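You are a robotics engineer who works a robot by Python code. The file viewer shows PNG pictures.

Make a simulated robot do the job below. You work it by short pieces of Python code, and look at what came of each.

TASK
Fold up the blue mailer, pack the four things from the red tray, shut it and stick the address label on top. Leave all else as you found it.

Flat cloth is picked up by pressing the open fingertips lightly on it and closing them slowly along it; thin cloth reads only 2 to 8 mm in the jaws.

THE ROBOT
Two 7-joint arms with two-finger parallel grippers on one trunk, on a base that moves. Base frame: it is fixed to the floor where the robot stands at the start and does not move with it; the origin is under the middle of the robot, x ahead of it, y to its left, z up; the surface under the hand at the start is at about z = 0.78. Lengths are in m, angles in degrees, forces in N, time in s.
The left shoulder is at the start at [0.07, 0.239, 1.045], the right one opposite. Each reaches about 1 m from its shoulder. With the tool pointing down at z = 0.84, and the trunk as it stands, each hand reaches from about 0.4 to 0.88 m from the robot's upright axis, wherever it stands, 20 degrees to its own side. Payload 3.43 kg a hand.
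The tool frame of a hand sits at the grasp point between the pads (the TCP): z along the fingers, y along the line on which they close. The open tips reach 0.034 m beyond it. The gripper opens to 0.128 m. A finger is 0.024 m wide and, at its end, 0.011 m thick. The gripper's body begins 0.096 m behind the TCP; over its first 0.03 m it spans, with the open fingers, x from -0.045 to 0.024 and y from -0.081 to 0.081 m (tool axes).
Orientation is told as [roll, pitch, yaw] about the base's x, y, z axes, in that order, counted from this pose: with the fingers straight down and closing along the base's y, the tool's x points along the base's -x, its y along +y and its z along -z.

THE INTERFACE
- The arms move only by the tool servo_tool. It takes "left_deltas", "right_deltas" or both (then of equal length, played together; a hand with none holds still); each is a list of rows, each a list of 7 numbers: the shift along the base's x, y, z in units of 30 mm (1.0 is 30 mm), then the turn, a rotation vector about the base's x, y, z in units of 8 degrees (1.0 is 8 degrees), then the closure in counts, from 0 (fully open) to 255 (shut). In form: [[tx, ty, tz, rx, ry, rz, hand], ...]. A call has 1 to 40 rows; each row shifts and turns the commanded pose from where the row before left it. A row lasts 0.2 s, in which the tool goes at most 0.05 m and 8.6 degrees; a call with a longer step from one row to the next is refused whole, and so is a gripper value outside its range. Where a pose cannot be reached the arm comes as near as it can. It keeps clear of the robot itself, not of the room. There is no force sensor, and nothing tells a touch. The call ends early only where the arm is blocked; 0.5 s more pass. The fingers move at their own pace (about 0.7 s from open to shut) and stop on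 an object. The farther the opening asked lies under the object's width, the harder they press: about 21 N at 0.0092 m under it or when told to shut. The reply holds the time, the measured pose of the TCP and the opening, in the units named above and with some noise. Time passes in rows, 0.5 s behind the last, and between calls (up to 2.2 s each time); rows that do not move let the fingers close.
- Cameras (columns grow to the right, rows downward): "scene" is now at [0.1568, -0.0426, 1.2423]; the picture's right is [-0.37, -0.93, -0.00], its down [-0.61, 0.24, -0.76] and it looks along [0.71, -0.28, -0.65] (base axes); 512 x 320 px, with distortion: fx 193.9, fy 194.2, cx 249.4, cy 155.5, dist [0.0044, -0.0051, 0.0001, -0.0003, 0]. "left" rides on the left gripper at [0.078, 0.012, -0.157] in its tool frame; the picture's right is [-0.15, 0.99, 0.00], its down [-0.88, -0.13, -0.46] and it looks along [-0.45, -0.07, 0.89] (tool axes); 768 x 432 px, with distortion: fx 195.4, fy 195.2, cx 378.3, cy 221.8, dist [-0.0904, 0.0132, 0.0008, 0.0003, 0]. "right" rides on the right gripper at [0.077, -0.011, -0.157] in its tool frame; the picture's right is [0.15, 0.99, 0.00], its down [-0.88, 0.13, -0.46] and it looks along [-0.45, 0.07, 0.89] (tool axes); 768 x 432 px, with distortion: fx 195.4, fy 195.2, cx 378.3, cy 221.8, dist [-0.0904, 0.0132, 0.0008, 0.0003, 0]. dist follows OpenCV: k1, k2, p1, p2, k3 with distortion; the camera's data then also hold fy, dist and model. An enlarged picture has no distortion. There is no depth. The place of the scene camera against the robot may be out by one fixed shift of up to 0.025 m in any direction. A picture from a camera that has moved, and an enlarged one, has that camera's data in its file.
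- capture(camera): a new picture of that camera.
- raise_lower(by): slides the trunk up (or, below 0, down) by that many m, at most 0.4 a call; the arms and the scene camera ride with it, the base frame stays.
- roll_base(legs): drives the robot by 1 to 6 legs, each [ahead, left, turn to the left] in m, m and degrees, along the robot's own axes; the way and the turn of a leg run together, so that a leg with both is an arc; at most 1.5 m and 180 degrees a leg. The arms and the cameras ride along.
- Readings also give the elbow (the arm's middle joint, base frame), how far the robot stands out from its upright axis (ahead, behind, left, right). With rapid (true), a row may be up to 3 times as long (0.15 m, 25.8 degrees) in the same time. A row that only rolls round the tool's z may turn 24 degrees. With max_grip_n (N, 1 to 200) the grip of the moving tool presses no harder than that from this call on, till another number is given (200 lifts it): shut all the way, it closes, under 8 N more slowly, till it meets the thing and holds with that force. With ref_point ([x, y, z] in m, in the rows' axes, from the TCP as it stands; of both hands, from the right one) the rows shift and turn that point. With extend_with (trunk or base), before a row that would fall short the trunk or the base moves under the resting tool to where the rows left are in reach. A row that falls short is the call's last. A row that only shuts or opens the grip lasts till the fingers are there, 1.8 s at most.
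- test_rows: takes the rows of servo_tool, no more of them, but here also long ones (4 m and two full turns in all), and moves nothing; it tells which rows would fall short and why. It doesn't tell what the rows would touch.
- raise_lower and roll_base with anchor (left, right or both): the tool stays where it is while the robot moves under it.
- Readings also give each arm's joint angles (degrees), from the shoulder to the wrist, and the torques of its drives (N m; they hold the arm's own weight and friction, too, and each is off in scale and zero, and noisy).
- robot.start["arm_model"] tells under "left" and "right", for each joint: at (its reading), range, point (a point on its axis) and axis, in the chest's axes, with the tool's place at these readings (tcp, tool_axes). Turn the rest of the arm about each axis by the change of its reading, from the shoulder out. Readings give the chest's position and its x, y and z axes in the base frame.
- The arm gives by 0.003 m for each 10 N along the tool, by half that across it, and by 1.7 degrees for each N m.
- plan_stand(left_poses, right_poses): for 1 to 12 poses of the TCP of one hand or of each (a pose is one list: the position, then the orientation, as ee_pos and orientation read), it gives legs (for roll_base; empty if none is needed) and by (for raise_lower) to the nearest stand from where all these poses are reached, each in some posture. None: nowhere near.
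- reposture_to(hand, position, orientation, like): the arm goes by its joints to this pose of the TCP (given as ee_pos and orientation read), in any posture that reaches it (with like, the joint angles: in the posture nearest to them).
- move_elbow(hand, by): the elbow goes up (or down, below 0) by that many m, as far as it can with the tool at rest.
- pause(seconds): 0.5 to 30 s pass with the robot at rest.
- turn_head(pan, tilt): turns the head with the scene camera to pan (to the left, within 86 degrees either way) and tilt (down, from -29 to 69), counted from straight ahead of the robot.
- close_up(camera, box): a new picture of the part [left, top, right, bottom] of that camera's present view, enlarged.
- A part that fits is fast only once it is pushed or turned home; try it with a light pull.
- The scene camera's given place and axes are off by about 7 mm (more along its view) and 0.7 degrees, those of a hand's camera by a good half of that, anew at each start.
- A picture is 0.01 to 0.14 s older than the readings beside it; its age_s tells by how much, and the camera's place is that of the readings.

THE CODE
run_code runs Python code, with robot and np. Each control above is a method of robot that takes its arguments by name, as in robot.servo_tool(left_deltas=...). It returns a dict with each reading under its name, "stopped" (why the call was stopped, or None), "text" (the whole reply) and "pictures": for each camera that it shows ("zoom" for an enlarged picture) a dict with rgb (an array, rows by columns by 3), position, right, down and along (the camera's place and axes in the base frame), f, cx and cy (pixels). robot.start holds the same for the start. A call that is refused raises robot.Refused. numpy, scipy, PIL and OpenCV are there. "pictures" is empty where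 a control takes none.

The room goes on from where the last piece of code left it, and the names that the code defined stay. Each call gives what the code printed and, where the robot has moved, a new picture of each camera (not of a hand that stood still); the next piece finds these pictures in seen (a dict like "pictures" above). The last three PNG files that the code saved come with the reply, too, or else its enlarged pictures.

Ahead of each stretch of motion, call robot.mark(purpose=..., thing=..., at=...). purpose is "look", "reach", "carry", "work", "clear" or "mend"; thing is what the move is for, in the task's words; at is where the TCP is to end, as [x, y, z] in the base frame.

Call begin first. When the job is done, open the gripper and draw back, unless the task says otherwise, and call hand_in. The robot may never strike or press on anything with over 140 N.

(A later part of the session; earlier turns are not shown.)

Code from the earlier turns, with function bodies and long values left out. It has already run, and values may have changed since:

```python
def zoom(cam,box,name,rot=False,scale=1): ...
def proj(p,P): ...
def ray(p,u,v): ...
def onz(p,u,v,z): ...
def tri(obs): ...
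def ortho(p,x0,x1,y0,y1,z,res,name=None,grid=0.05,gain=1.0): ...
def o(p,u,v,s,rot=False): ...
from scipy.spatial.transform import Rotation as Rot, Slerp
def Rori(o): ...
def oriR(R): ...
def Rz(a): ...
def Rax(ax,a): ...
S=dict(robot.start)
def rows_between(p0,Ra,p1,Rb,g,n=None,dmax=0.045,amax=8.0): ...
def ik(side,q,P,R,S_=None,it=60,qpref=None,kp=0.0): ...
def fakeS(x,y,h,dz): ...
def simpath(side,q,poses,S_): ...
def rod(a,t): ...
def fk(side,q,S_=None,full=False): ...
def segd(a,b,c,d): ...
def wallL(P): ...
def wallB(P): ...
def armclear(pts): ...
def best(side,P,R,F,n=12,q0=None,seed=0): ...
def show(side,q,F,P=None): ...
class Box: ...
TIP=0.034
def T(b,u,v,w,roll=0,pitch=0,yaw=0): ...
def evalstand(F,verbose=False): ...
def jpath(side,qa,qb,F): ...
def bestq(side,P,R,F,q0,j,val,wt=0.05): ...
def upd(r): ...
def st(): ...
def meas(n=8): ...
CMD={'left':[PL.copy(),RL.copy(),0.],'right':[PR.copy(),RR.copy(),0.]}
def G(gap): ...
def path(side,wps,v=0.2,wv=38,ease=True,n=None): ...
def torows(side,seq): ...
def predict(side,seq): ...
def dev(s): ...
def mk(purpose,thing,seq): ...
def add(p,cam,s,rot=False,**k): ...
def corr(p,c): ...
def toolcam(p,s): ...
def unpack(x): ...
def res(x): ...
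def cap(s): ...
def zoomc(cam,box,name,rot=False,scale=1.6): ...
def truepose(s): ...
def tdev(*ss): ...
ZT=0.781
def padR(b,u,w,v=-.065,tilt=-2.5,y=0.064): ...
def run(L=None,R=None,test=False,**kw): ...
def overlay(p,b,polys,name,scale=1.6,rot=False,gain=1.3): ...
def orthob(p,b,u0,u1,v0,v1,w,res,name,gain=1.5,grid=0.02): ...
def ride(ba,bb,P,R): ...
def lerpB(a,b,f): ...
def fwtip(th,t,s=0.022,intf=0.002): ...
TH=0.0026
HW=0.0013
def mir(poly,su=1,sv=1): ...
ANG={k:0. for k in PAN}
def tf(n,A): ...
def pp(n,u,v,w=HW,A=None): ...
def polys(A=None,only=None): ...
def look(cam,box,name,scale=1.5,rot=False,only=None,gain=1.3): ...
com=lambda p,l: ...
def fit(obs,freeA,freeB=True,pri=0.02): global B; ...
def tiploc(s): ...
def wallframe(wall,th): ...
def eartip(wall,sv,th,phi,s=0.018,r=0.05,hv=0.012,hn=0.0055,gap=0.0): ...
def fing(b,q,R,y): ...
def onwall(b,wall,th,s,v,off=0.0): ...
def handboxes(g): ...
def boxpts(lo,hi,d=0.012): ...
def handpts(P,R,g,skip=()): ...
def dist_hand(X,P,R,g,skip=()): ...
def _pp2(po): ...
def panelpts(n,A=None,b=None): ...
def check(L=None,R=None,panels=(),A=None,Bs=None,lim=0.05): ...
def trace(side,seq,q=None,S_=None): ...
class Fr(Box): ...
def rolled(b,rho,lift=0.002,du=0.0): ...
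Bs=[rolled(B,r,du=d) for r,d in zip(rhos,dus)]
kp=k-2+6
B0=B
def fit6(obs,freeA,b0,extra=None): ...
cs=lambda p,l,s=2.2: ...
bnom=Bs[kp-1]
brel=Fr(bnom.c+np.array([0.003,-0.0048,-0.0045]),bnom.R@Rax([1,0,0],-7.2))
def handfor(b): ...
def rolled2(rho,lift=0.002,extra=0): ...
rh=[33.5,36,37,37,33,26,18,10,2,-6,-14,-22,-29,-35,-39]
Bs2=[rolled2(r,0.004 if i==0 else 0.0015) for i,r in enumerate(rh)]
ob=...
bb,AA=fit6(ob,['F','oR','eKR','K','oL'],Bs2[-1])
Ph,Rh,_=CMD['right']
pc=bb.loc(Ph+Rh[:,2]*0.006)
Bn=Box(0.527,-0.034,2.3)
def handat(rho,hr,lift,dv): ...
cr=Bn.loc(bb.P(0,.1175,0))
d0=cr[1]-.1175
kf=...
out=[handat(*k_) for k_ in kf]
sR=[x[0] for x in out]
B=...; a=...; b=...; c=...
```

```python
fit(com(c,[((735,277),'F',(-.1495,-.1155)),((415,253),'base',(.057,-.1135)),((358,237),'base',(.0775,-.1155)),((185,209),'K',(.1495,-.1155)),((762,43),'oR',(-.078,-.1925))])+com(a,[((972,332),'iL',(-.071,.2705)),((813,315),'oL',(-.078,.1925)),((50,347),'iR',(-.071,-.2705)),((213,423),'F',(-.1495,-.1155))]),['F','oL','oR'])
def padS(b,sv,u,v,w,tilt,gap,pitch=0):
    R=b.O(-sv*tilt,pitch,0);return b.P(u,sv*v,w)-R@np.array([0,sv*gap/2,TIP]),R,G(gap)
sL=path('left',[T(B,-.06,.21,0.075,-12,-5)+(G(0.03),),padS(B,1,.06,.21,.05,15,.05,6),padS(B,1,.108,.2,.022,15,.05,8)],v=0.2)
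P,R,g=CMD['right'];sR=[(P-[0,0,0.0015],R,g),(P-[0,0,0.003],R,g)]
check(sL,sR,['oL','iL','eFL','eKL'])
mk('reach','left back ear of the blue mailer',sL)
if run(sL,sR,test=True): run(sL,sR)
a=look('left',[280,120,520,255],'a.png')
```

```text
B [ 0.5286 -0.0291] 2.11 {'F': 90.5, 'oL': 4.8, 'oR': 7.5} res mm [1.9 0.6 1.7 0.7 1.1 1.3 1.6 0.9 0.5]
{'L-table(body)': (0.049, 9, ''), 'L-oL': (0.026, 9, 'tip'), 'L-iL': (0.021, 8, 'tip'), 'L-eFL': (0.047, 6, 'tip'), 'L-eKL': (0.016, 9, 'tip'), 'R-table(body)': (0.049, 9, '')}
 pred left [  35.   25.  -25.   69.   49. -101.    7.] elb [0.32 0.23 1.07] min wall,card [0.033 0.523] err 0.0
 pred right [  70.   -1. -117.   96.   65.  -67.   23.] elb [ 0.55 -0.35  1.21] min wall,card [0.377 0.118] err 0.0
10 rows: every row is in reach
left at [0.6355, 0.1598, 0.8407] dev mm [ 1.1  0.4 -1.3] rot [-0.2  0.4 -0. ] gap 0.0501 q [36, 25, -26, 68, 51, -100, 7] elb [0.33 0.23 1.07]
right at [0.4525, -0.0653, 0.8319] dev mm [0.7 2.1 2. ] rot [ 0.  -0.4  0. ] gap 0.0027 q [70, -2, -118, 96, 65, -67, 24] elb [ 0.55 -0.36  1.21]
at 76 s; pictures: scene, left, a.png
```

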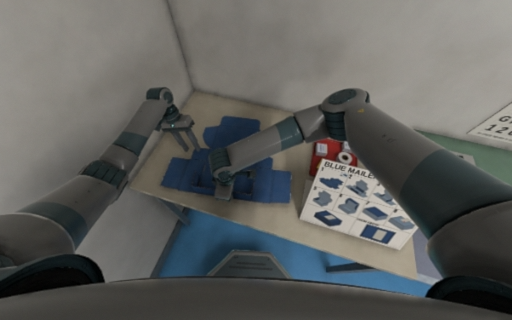

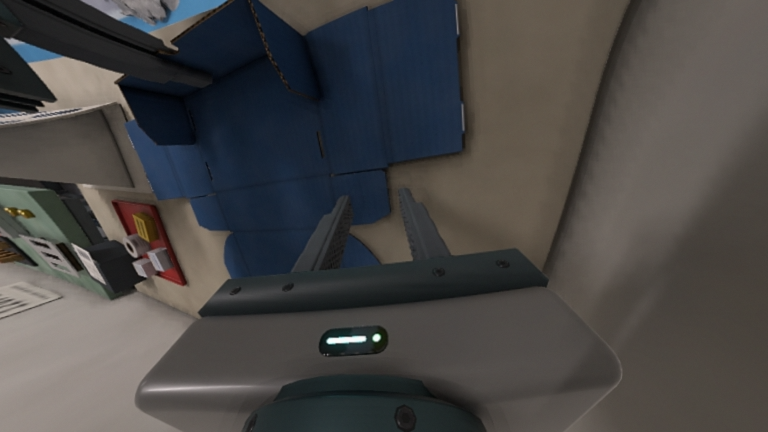

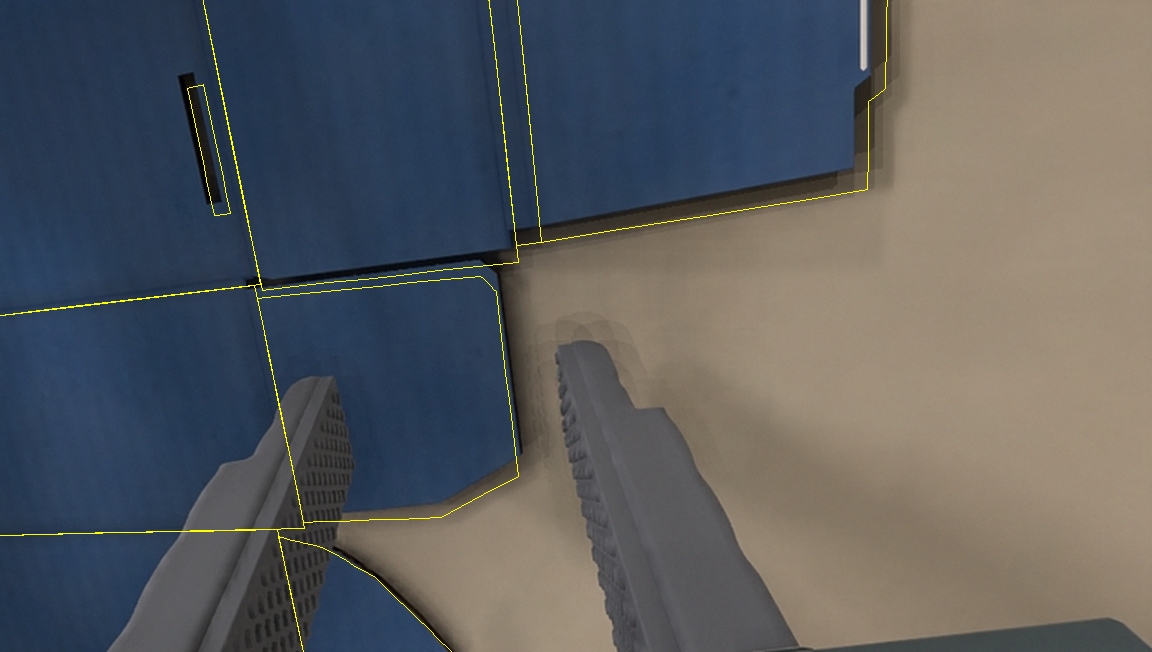

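```python
b=look('left',[100,0,500,260],'b.png')
ob=com(a,[((178,75),'base',(.025,.1085,TH)),((193,72),'base',(.025,.1135,TH)),((207,204),'base',(.057,.1085,TH)),((220,202),'base',(.057,.1135,TH)),((854,169),'iL',(.071,.2705,TH)),((510,248),'oL',(.078,.1925,TH)),((496,272),'eKL',(.084,.1875,TH)),((517,455),'eKL',(.132,.1875,TH)),((441,502),'eKL',(.1445,.1625,TH)),((246,283),'base',(.078,.1155,TH))])
Bk=B;fit(ob,['oL','eKL']);overlay(a,B,polys(),'a.png',1.5);overlay(b,B,polys(),'b.png',1.5)
```

```text
B [ 0.5263 -0.0317] 2.5 {'oL': 2.7, 'eKL': 1.7} res mm [0.5 0.2 0.5 0.4 0.6 0.3 0.3 0.5 0.6 0.7]
at 76 s; pictures: a.png, b.png
```

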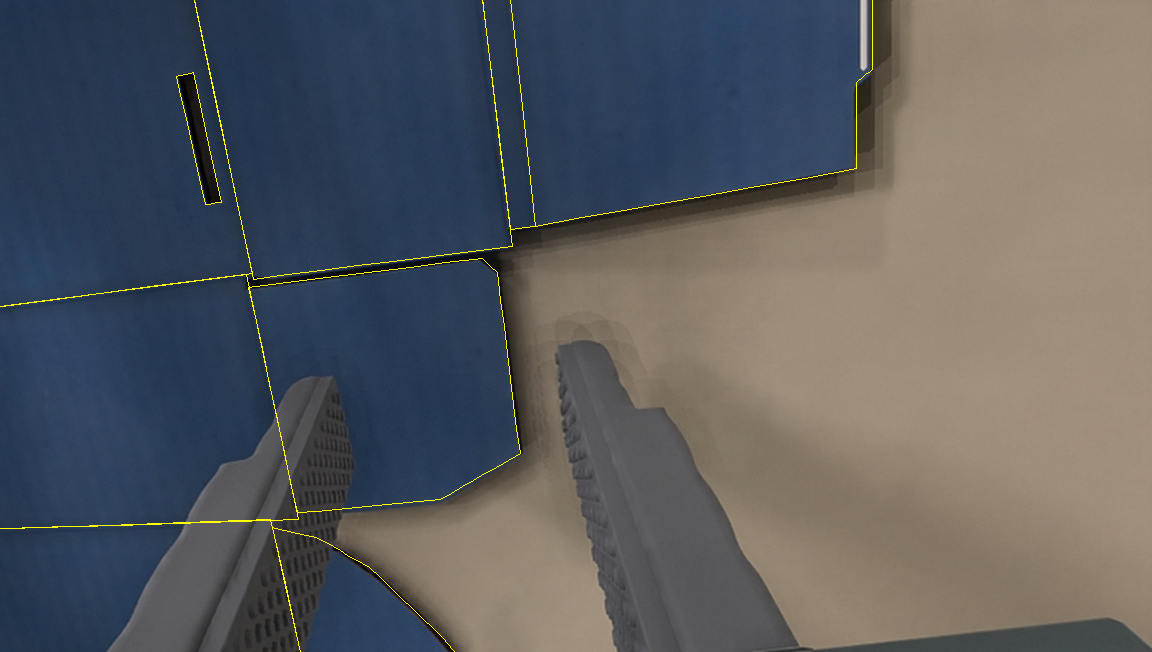

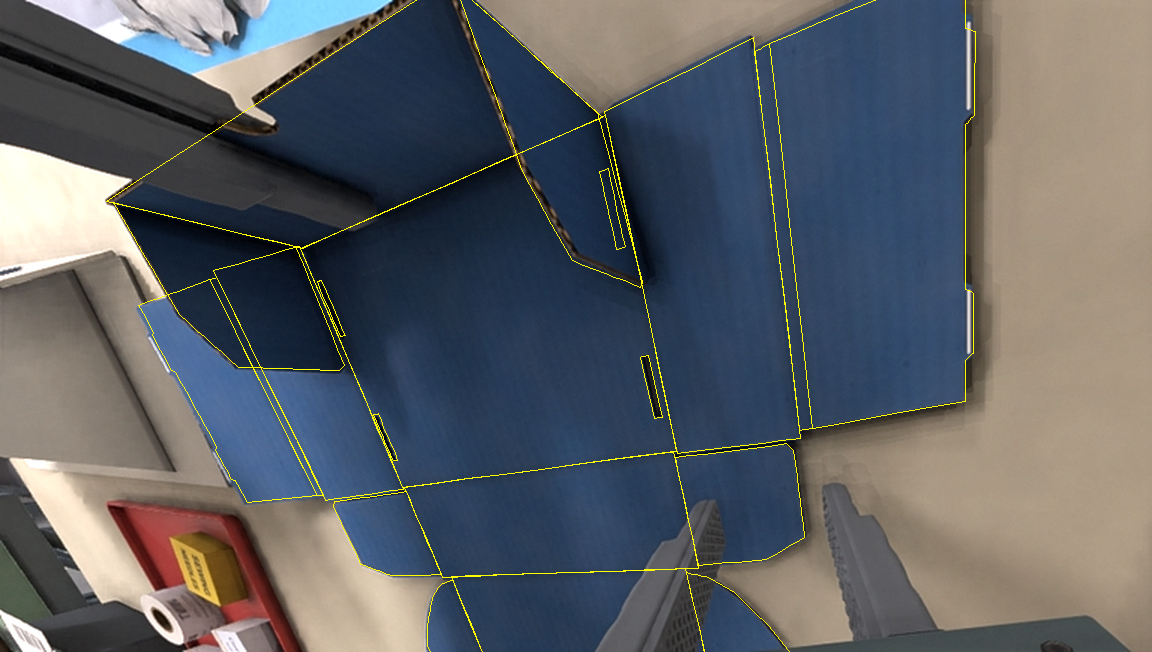

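```python
def edgetip(vh,wh,Lp,phi,t,s=0.022,intf=0.001):
    a=np.radians(phi);tt=np.radians(t)
    if phi<90-t: return (vh+Lp*np.cos(a)+0.001*np.sin(a)-s*np.sin(tt)-intf*np.cos(tt), wh+Lp*np.sin(a)-HW*np.cos(a)-s*np.cos(tt)+intf*np.sin(tt))
    r=Lp-s+0.002
    return (vh+r*np.cos(a)+0.001*np.sin(a), wh+r*np.sin(a)-0.001*np.cos(a))
Rhold=tuple(CMD['right']);Rfree=(Rhold[0]+[0,0,0.003],Rhold[1])
def rollR(rho):
    piv=np.array([0,-.1175,0]);Rr=Rax([1,0,0],rho);b=Fr(B.P(*(piv-Rr@piv)),B.R@Rr)
    return ride(B,b,*Rfree)+(255.,)
U=0.106
sR=[rollR(1.5),rollR(4),rollR(5.5),rollR(5.5),rollR(5.5),rollR(5.5),rollR(3),rollR(0.5),Rhold]
sL=[padS(B,1,U,.2,.014,20,.05,4),padS(B,1,U,.199,.007,25,.05,0),padS(B,1,U,.195,.006,25,.05),padS(B,1,U,.186,.006,25,.05),padS(B,1,U,.177,.006,25,.05),padS(B,1,U,.173,.006,25,.05),padS(B,1,U,.172,.006,25,.05),padS(B,1,U,.171,.007,25,.05),padS(B,1,U,*edgetip(.1155,HW,.072,25,25),25,.05)]
print(edgetip(.1155,HW,.072,25,25))
n0=len(sL)
for phi,t in[(36,25),(50,24),(66,22),(84,20),(102,18),(120,16),(138,14),(152,12),(162,11),(167,10)]:
    sL.append(padS(B,1,U,*edgetip(.1155,HW,.072,phi,t),t,.05))
check(sL,sR,['oL','iL','eFL','dL'])
mk('work','left back ear of the blue mailer',sL)
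if run(sL,sR,test=True):
    run(sL[:n0+2],sR);ANG['eKL']=50
    a=look('left',[250,100,520,255],'a.png')
```

```text
(np.float64(0.17097286938304745), np.float64(0.011034161669117118))
{'L-R': (0.04, 18, 'flange'), 'L-wall': (0.015, 1, ''), 'L-table(body)': (0.03, 6, ''), 'L-oL': (0.016, 7, 'tip'), 'L-iL': (0.02, 2, 'tip'), 'L-dL': (0.046, 5, 'tip'), 'R-table(body)': (0.049, 18, '')}
 pred left [ 30.  18. -33.  85.  39. -98.  26.] elb [0.31 0.17 1.03] min wall,card [0.03  0.376] err 0.0
 pred right [  70.   -1. -118.   96.   65.  -67.   23.] elb [ 0.55 -0.35  1.21] min wall,card [0.379 0.108] err 0.0
19 rows: every row is in reach
left at [0.6252, 0.1178, 0.859] dev mm [-0.7  1.3  0.8] rot [-0.3  0.1 -0.1] gap 0.0504 q [28, 26, -20, 81, 56, -96, 11] elb [0.28 0.22 1.04]
right at [0.4533, -0.0673, 0.8318] dev mm [1.5 0.1 1.9] rot [ 0.2  0.2 -0.3] gap 0.0027 q [70, -1, -118, 96, 65, -66, 24] elb [ 0.55 -0.36  1.22]
at 80 s; pictures: scene, left, a.png
```

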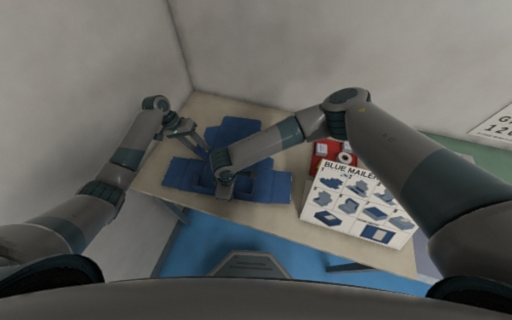

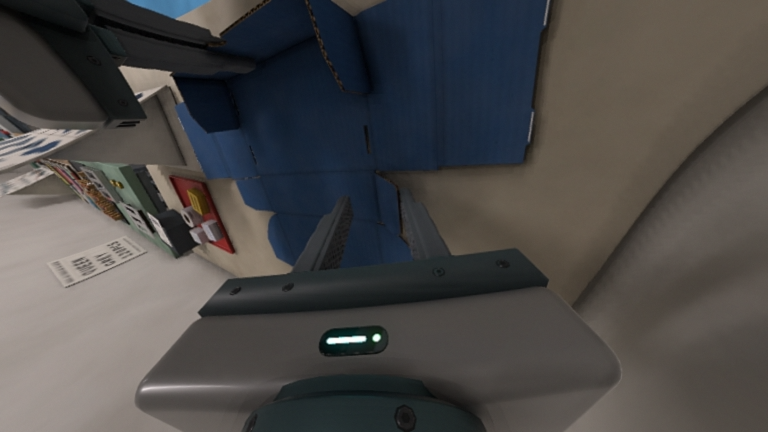

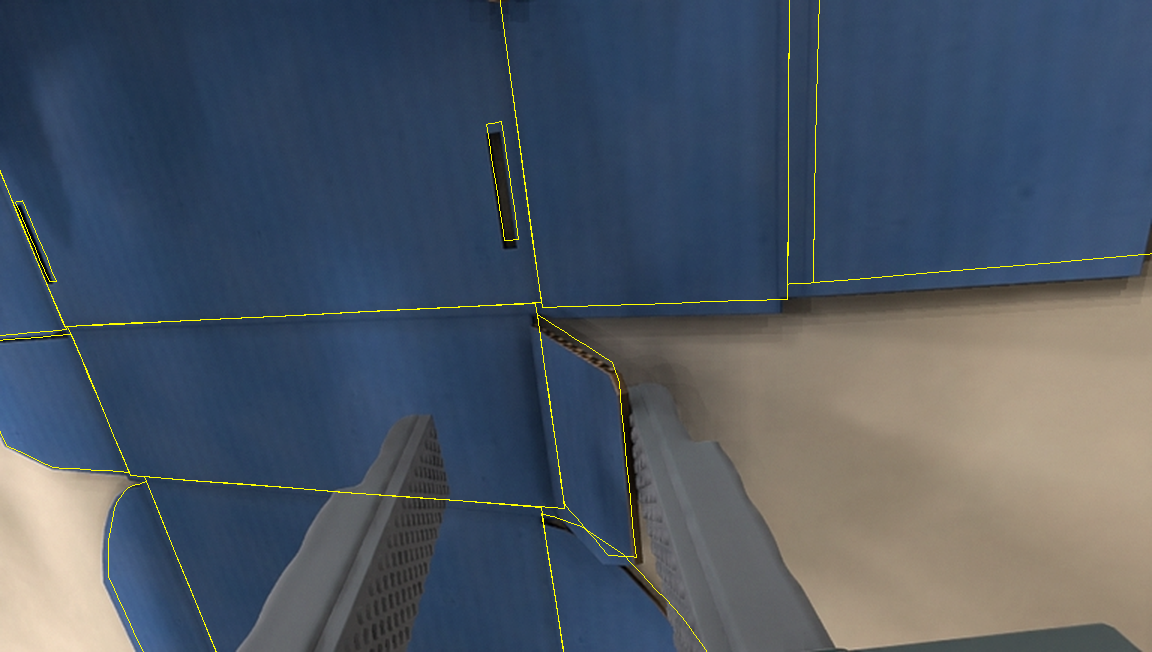

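```python
mk('work','left back ear of the blue mailer',sL)
run(sL[n0+2:],None);ANG['eKL']=165
a=look('left',[250,100,520,255],'a.png')
sL=path('left',[padS(B,1,U,.072,.04,12,.05),padS(B,1,U-.005,.088,.07,14,.05),padS(B,1,.06,.092,.075,17,.03),T(B,.028,.075,.04,-23)+(255.,),T(B,.025,.066,.012,-25)],v=0.15)
sL+=[T(B,.025,.066,.004,-25)+(255.,),T(B,.025,.066,-.001,-25)+(255.,)]
ANG['eKL']=85;check(sL,None,['eFL','eKL'])
mk('reach','base panel of the blue mailer',sL)
if run(sL,None,test=True): run(sL,None)
b=look('scene',[170,110,310,215],'b.png',2.2)
```

```text
left at [0.6304, 0.02, 0.8325] dev mm [ 0.3  0.7 -0.3] rot [-0.   0.3 -0.2] gap 0.0504 q [29, 18, -32, 85, 39, -98, 25] elb [0.31 0.17 1.03]
{'L-R': (0.046, 0, 'flange'), 'L-table(body)': (0.023, 9, ''), 'L-eFL': (0.019, 9, 'fin'), 'L-eKL': (0.019, 3, 'tip')}
 pred left [ 15.  25. -21.  94.  52. -92.  18.] elb [0.21 0.21 1.  ] min wall,card [0.098 0.385] err 0.0
10 rows: every row is in reach
left at [0.5467, 0.0506, 0.8162] dev mm [-1.   0.9  5.4] rot [-0.3 -0.1 -0.3] gap 0.0 q [17, 27, -25, 94, 56, -90, 20] elb [0.21 0.23 1.01]
at 85 s; pictures: scene, left, a.png, b.png
```

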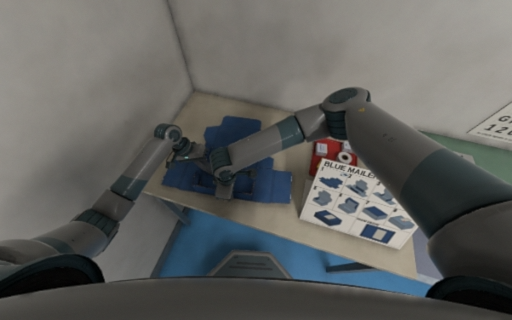

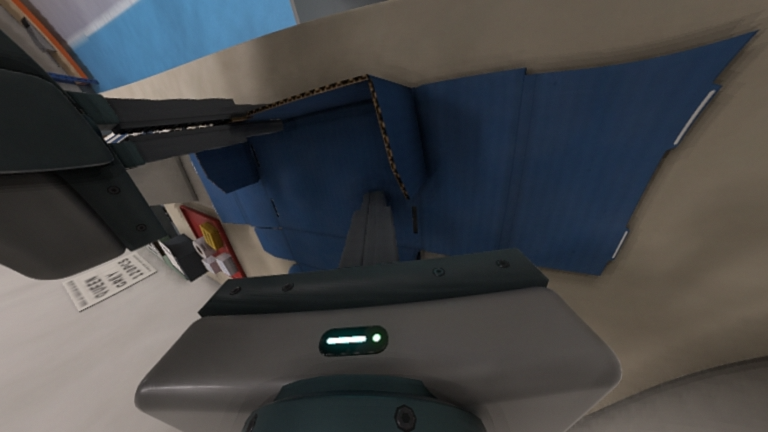

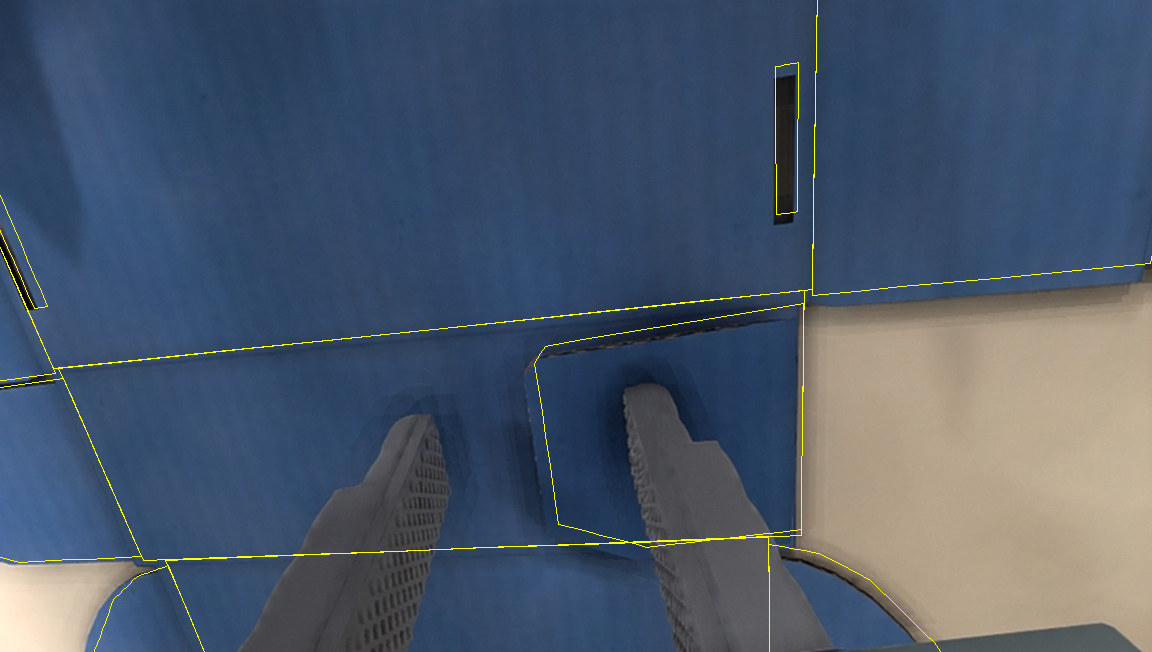

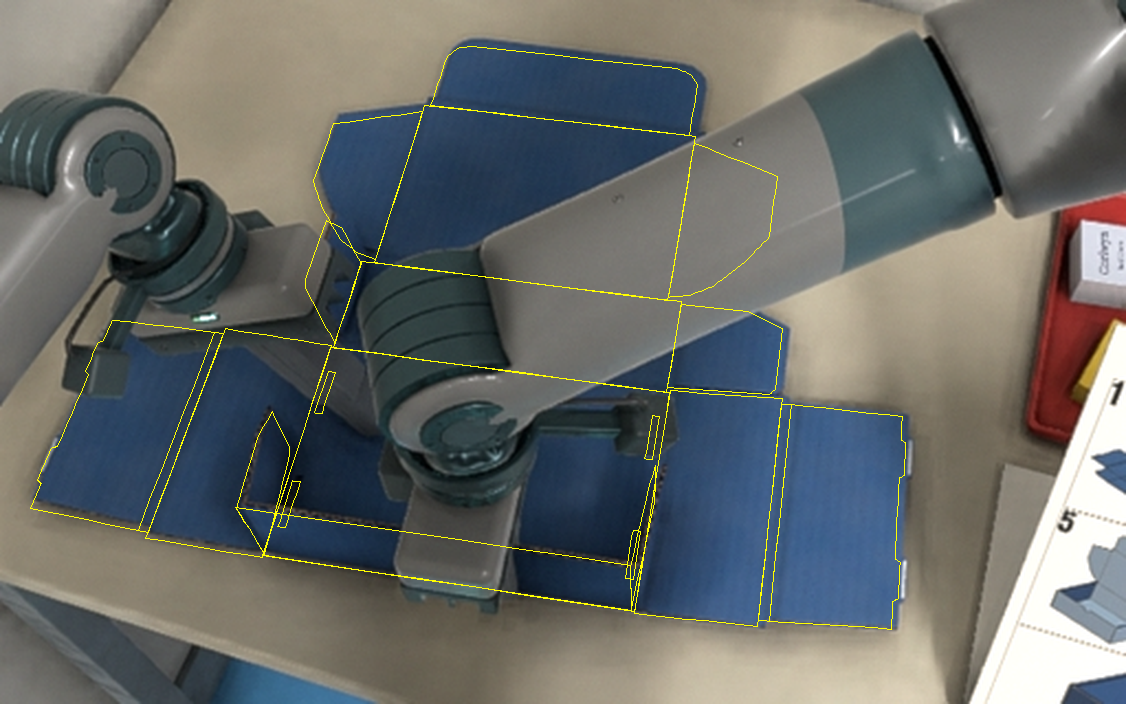

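```python
fit(com(a,[((776,77),'base',(.025,.1085,TH)),((795,74),'base',(.025,.1135,TH)),((774,224),'base',(.057,.1085,TH)),((793,222),'base',(.057,.1135,TH)),((1143,281),'iL',(.071,.2705,TH)),((60,368),'base',(.0765,-.1155,TH)),((136,568),'K',(.1495,-.1155,TH))]),['oL'])
def Sshift(dx,dy=0,dz=0):
    s=dict(S);s['chest position']=list(np.array(S['chest position'])+[dx,dy,dz]);return s
def earpinch(b,sv,thK,pitch0=45,s=0.042,l=0.04,deep=0.03):
    h,up,inn=wallframe('K',thK);q=h+up*s+inn*l+np.array([0,sv*.1165,0]);R=b.O(0,pitch0-thK,0)
    return b.P(*q)+R[:,2]*(deep-TIP),R
F=Sshift(0.095);Bq=B.moved(0.055,-0.03)
q=np.array(S['right_joint angles'])
seq=[T(B,-.076+.095,-.032,.10,0,0,90),T(B,.1,-.16,.1,0,0,30),padS(B,-1,.106,.2,.01,25,.05)[:2],padS(B,-1,.106,.065,.014,10,.05)[:2],earpinch(B,-1,0),earpinch(B,-1,45),earpinch(Bq,-1,88)]
simpath('right',q,seq,F)
seq=[tuple(CMD['left'][:2]),padS(Bq,1,0,.28,.005,18,.128)[:2],padS(Bq,1,0,.2,.1,10,.05)[:2],T(Bq,0,.06,.11,-10),T(Bq,0,.08,.02,0)]
simpath('left',np.array(S['left_joint angles']),seq,F);
```

```text
B [ 0.5279 -0.0314] 1.63 {'oL': -36.9} res mm [ 1.2  1.3  1.1  1.2 28.3  2.   2. ]
right [ 0.548 -0.063  0.915] [ 0.  0. 92.] q [  77.   -0. -113.  103.   72.  -71.   26.] err 0.0 0.0 elb [ 0.67 -0.36  1.27] wr [ 0.55 -0.06  1.15]
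right [ 0.632 -0.188  0.915] [ 0.  0. 32.] q [  75.   20. -108.  108.   69.  -73.   70.] err 0.0 0.0 elb [ 0.67 -0.51  1.26] wr [ 0.63 -0.19  1.15]
right [ 0.639 -0.22   0.832] [25.  0.  2.] q [  58.   36. -100.  106.   59.  -46.   83.] err 0.0 0.0 elb [ 0.59 -0.63  1.18] wr [ 0.64 -0.32  1.05]
right [ 0.635 -0.075  0.833] [10.  0.  2.] q [  61.   10. -101.   90.   60.  -66.   93.] err 0.0 0.0 elb [ 0.63 -0.44  1.16] wr [ 0.64 -0.12  1.07]
right [ 0.652 -0.144  0.825] [ 0. 45.  2.] q [ 59.  -1. -95.  38. 106. -95.  44.] err 0.0 0.0 elb [ 0.62 -0.36  1.15] wr [ 0.82 -0.14  0.99]
right [ 0.609 -0.146  0.844] [0. 0. 2.] q [  68.   13. -110.  100.   63.  -71.  102.] err 0.0 0.0 elb [ 0.65 -0.46  1.2 ] wr [ 0.61 -0.15  1.08]
right [ 0.622 -0.175  0.829] [  0. -43.   2.] q [  62.    8. -127.  109.   13.  -95.  133.] err 0.0 0.0 elb [ 0.63 -0.43  1.16] wr [ 0.46 -0.18  1.  ]
left [0.548 0.05  0.811] [-25.   0.   3.] q [  5.  32. -23. 107.  55. -88.  24.] err 0.0 0.0 elb [0.22 0.25 1.01] wr [0.54 0.15 1.02]
left [0.577 0.17  0.838] [-18.   0.   2.] q [ 10.  40. -19. 102.  59. -91.  17.] err 0.0 0.0 elb [0.24 0.3  1.05] wr [0.58 0.24 1.06]
left [0.579 0.121 0.919] [-10.   0.   2.] q [  17.   38.  -24.  116.   54. -106.   33.] err 0.0 0.0 elb [0.28 0.3  1.05] wr [0.58 0.16 1.15]
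left [0.582 0.006 0.924] [-10.   0.   2.] q [  21.   27.  -33.  120.   47. -112.   44.] err 0.0 0.0 elb [0.33 0.23 1.02] wr [0.58 0.05 1.16]
left [0.581 0.02  0.835] [0. 0. 2.] q [  19.   27.  -42.  111.   33. -105.   41.] err 0.0 0.0 elb [0.31 0.22 1.01] wr [0.58 0.02 1.07]
at 85 s; pictures: none, as the robot has not moved
```

```python
ANG['oL']=3;ANG['F']=69
P,R,g=CMD['right']
sR=[(P+[0,0,0.003],R,G(0.035))]+path('right',[(P+[-0.006,0,0.02],B.O(0,-5,90),G(0.06)),T(B,-.092,-.04,.10,0,-6,85)+(G(0.06),),T(B,-.03,-.15,.115,8,-3,35)+(G(0.05),)],v=0.16,wv=40)
check(None,sR,['F','eFR'])
mk('reach','right back ear of the blue mailer',sR)
if run(None,sR,test=True):
    run(None,sR);b0=np.array(S['robot x, y, heading']);h=np.radians(b0[2])
    r=upd(robot.roll_base(legs=[[0.095*np.cos(h),-0.095*np.sin(h),0]],anchor='left'));print(r['text'][:200])
    b1=np.array(S['robot x, y, heading']);print(b0,b1);dev('left');dev('right')
```

```text
{'L-R': (0.048, 0, 'body'), 'R-F': (-0.008, 0, 'fin'), 'R-eFR': (0.027, 7, 'tip')}
 pred right [  72.   24. -106.  120.   59.  -72.   74.] elb [ 0.56 -0.54  1.24] min wall,card [0.378 0.12 ] err 0.0
12 rows: every row is in reach
right at [0.5014, -0.1872, 0.9309] dev mm [ 0.9 -0.2  1.3] rot [-0.   0.1 -0.1] gap 0.0501 q [72, 24, -105, 120, 58, -73, 74] elb [ 0.56 -0.54  1.24]
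t: 91.0
left_ee_pos: [0.5509, 0.0516, 0.8162]
left_orientation: [-25.3, 0.0, 2.5]
left_finger_gap: 0.0
left_joint angles: [4.5, 33.1, -22.2, 108.7, 55.7, -87.8, 23.9]
left_joint torques: [8.23, 7.52, 
[ 0.0627 -0.222   8.1   ] [ 0.1643 -0.2259  8.    ]
left at [0.5509, 0.0516, 0.8162] dev mm [3.2 1.9 5.4] rot [-0.3 -0.  -0. ] gap 0.0 q [4, 33, -22, 109, 56, -88, 24] elb [0.22 0.25 1.01]
right at [0.598, -0.187, 0.93] dev mm [97.5 -0.   0.4] rot [-0.   0.3 -0.1] gap 0.0501 q [72, 24, -105, 120, 58, -73, 74] elb [ 0.66 -0.54  1.24]
at 91 s; pictures: scene, right, left
```

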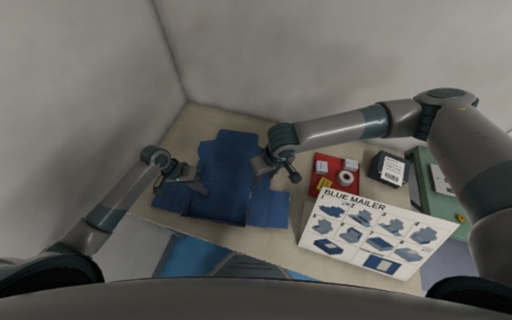

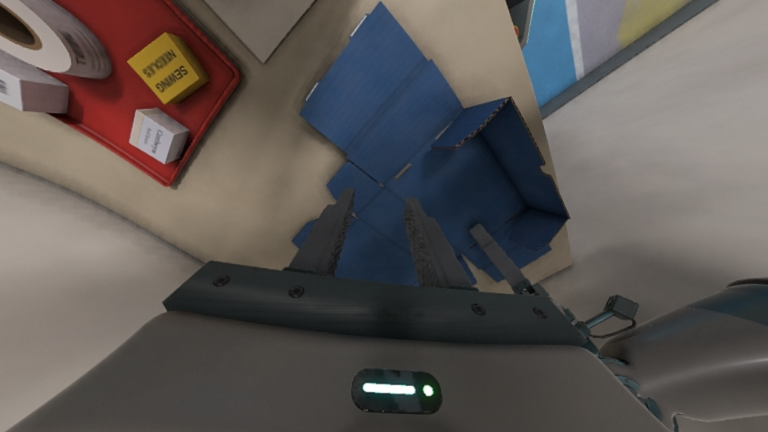

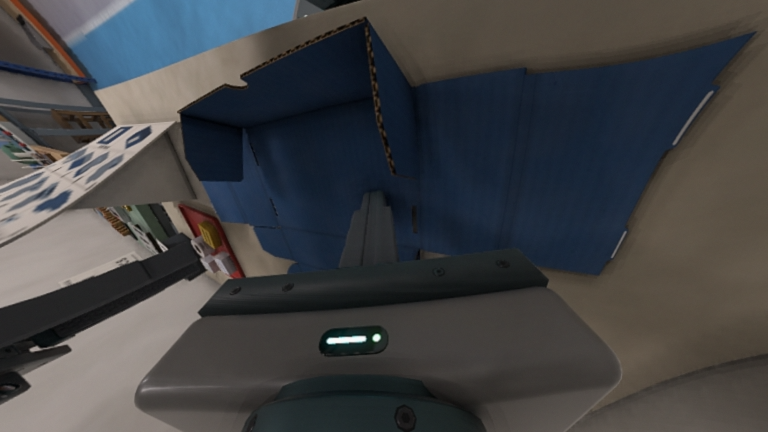

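```python
d=np.array(S['left_ee_pos'])-CMD['left'][0]-np.array([-0.001,0.0009,0.0054]);print(d)
CMD['left'][0]=CMD['left'][0]+np.array([0.0035,0.001,0])
CMD['right'][0]=CMD['right'][0]+np.array([0.097,0.0,0])
B=Box(B.c[0]+0.0035,B.c[1]+0.001,B.a)
tR1=zoomc('right',[0,0,270,200],'c.png')
a=look('right',[280,0,600,280],'a.png');b=look('scene',[145,120,300,240],'b.png',2.2)
```

```text
[ 4.17588139e-03  9.91488233e-04 -1.44647592e-05]
at 91 s; pictures: c.png, a.png, b.png
```

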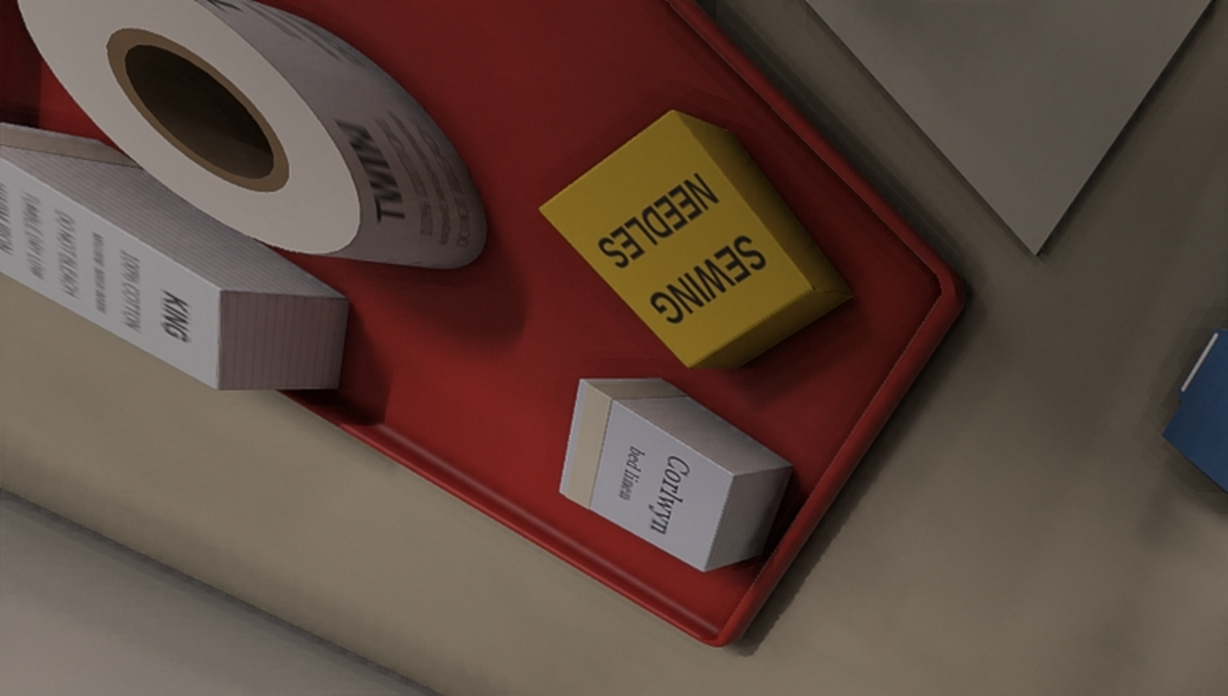

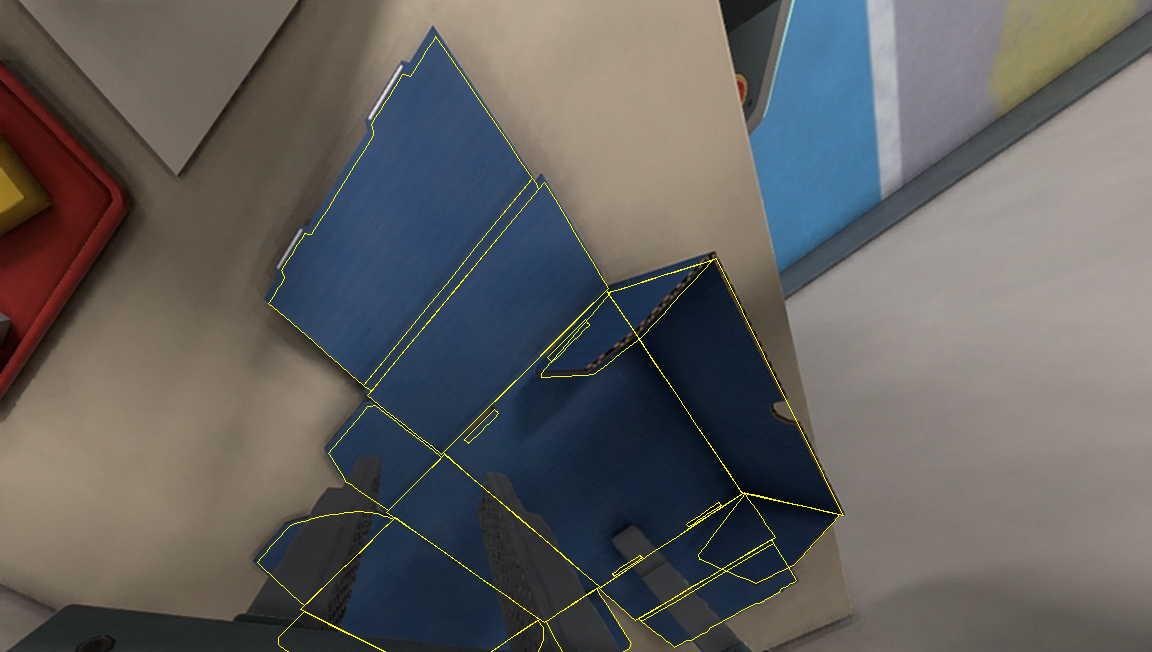

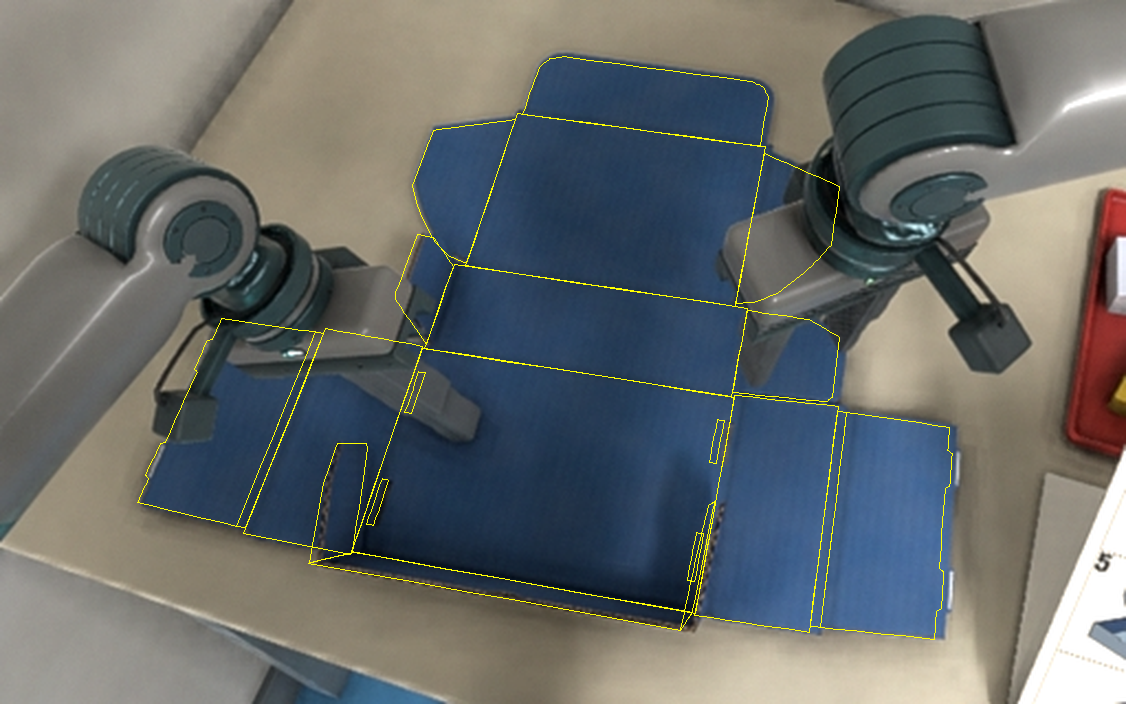

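```python
fit(com(a,[((433,26),'iR',(-.071,-.2705,TH)),((264,298),'iR',(.071,-.2705,TH)),((543,175),'oR',(-.078,-.1925,TH)),((714,253),'F',(-.1495,-.1155)),((843,514),'F',(-.1495,.1155)),((324,448),'eKR',(.132,-.1875,TH)),((369,400),'eKR',(.084,-.1875,TH)),((253,560),'dR',(.271,-.171,TH)),((461,437),'base',(.057,-.1135,TH)),((493,408),'base',(.025,-.1135,TH)),((608,287),'base',(-.0765,-.1175)),((542,373),'eFR',(-.082,-.1875))]),['oR','F','eKR','eFR'])
U=0.107
sR=path('right',[padS(B,-1,U,.2,.04,18,.05),padS(B,-1,U,.197,.005,22,.05)],v=0.16)
sR+=[padS(B,-1,U,.191,.004,22,.05),padS(B,-1,U,.185,.004,22,.05),padS(B,-1,U,.182,.0045,22,.05)]
for phi in(13,20,29,40): sR.append(padS(B,-1,U,*edgetip(.1155,HW,.072,phi,24,s=0.006+0.0004*(phi-8),intf=0.0025),24,.05))
check(None,sR,['oR','iR','dR'])
mk('work','right back ear of the blue mailer',sR)
if run(None,sR,test=True): run(None,sR)
ANG['eKR']=40;a=look('right',[250,100,520,255],'a.png')
```

```text
B [ 0.5315 -0.0332] 1.33 {'oR': 7.3, 'F': 68.2, 'eKR': 4.7, 'eFR': 87.7} res mm [0.6 0.8 0.9 1.3 0.5 1.2 3.  0.6 0.9 1.2 1.8 1.6]
{'R-card': (0.038, 6, 'cam'), 'R-table(body)': (0.029, 7, ''), 'R-oR': (0.017, 8, 'tip'), 'R-iR': (0.021, 6, 'tip'), 'R-dR': (0.045, 8, 'tip')}
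 pred right [ 57.  32. -96. 107.  57. -53.  87.] elb [ 0.61 -0.6   1.17] min wall,card [0.526 0.041] err 0.0
14 rows: every row is in reach
right at [0.6427, -0.1842, 0.8542] dev mm [ 0.7 -1.1  1.5] rot [-0.1  0.4 -0.2] gap 0.0506 q [57, 32, -96, 107, 57, -53, 87] elb [ 0.61 -0.6   1.16]
at 94 s; pictures: scene, right, a.png
```

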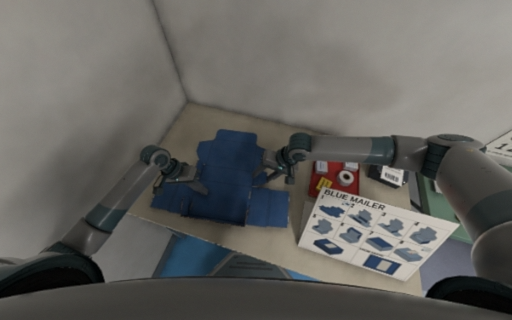

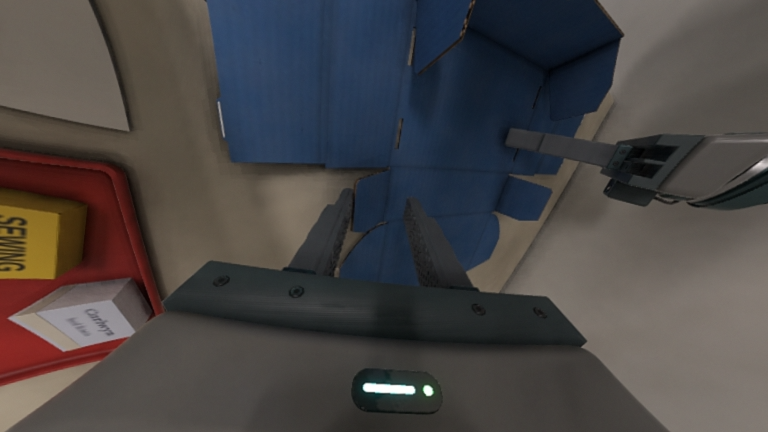

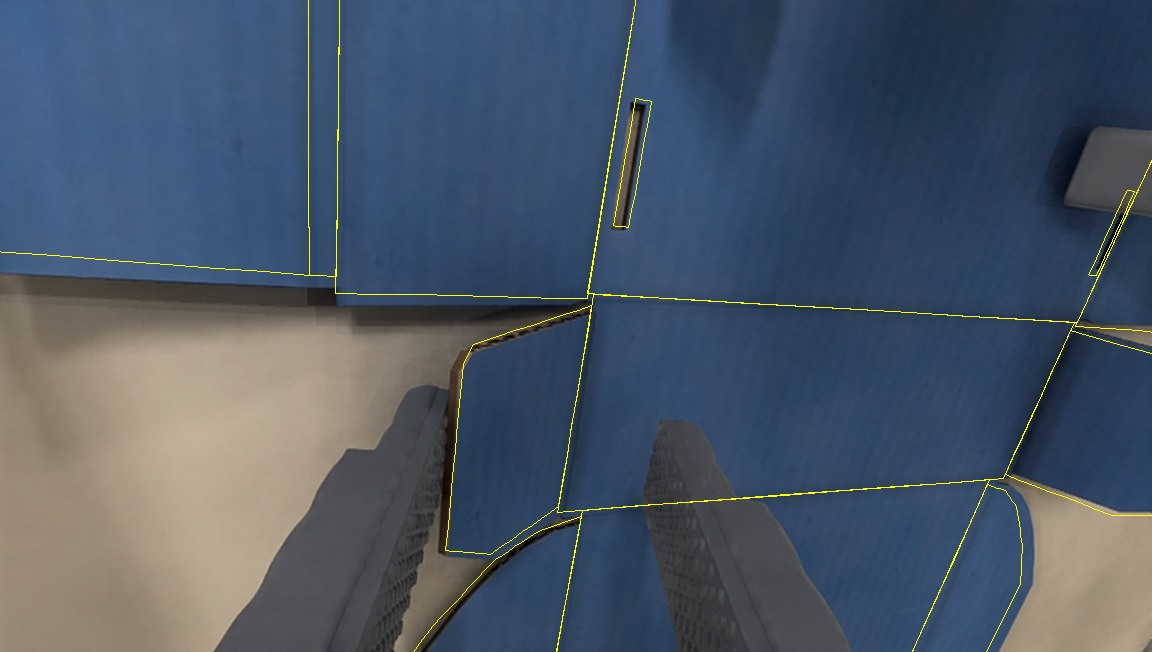

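```python
sR=[padS(B,-1,U,*edgetip(.1155,HW,.072,phi,t,s=0.02),t,.05) for phi,t in[(52,23),(68,21),(86,19),(104,17),(122,15),(139,13),(153,11),(162,10),(166,10)]]
check(None,sR,['eKL'])
mk('work','right back ear of the blue mailer',sR)
if run(None,sR,test=True):
    run(None,sR);ANG['eKR']=165;a=look('right',[250,100,520,255],'a.png')
    sR=[padS(B,-1,U+du,*edgetip(.1155,HW,.072,phi,t,s=0.022),t,.05,pi) for phi,t,pi,du in[(155,9,5,0),(135,7,12,0),(112,5,19,0.001),(92,3,26,0.002)]]
    CM=CMD['right'];CMD['right']=list(sR[-1])
    sR+=path('right',[earpinch(B,-1,0)+(G(0.04),)],v=0.08,wv=36,ease=False);CMD['right']=CM
    ANG['eKR']=86
    check(None,sR[4:],['eKR','K','lid','dR'])
    mk('reach','right back ear of the blue mailer',sR)
    if run(None,sR,test=True): run(None,sR)
    b=look('right',[250,100,520,255],'b.png')
```

```text
{'L-R': (0.045, 8, 'body'), 'R-table(body)': (0.046, 8, '')}
 pred right [ 60.  10. -99.  91.  59. -67.  93.] elb [ 0.63 -0.44  1.16] min wall,card [0.41 0.06] err 0.0
9 rows: every row is in reach
right at [0.6397, -0.0745, 0.8348] dev mm [0.2 0.9 0.6] rot [-0.2  0.1 -0. ] gap 0.0504 q [60, 10, -98, 91, 59, -68, 93] elb [ 0.63 -0.45  1.15]
{'R-table(body)': (0.036, 3, ''), 'R-eKR': (0.001, 0, 'tip'), 'R-K': (0.01, 3, 'tip'), 'R-lid': (0.038, 3, 'tip'), 'R-dR': (0.041, 3, 'tip')}
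 pred right [ 58.   0. -92.  41. 104. -95.  46.] elb [ 0.62 -0.37  1.15] min wall,card [0.406 0.084] err 0.0
8 rows: every row is in reach
right at [0.6566, -0.1469, 0.8255] dev mm [ 1.1 -0.   0.4] rot [ 0.2  0.1 -0.1] gap 0.0394 q [58, 0, -90, 41, 102, -96, 47] elb [ 0.62 -0.37  1.14]
at 100 s; pictures: scene, right, a.png, b.png
```

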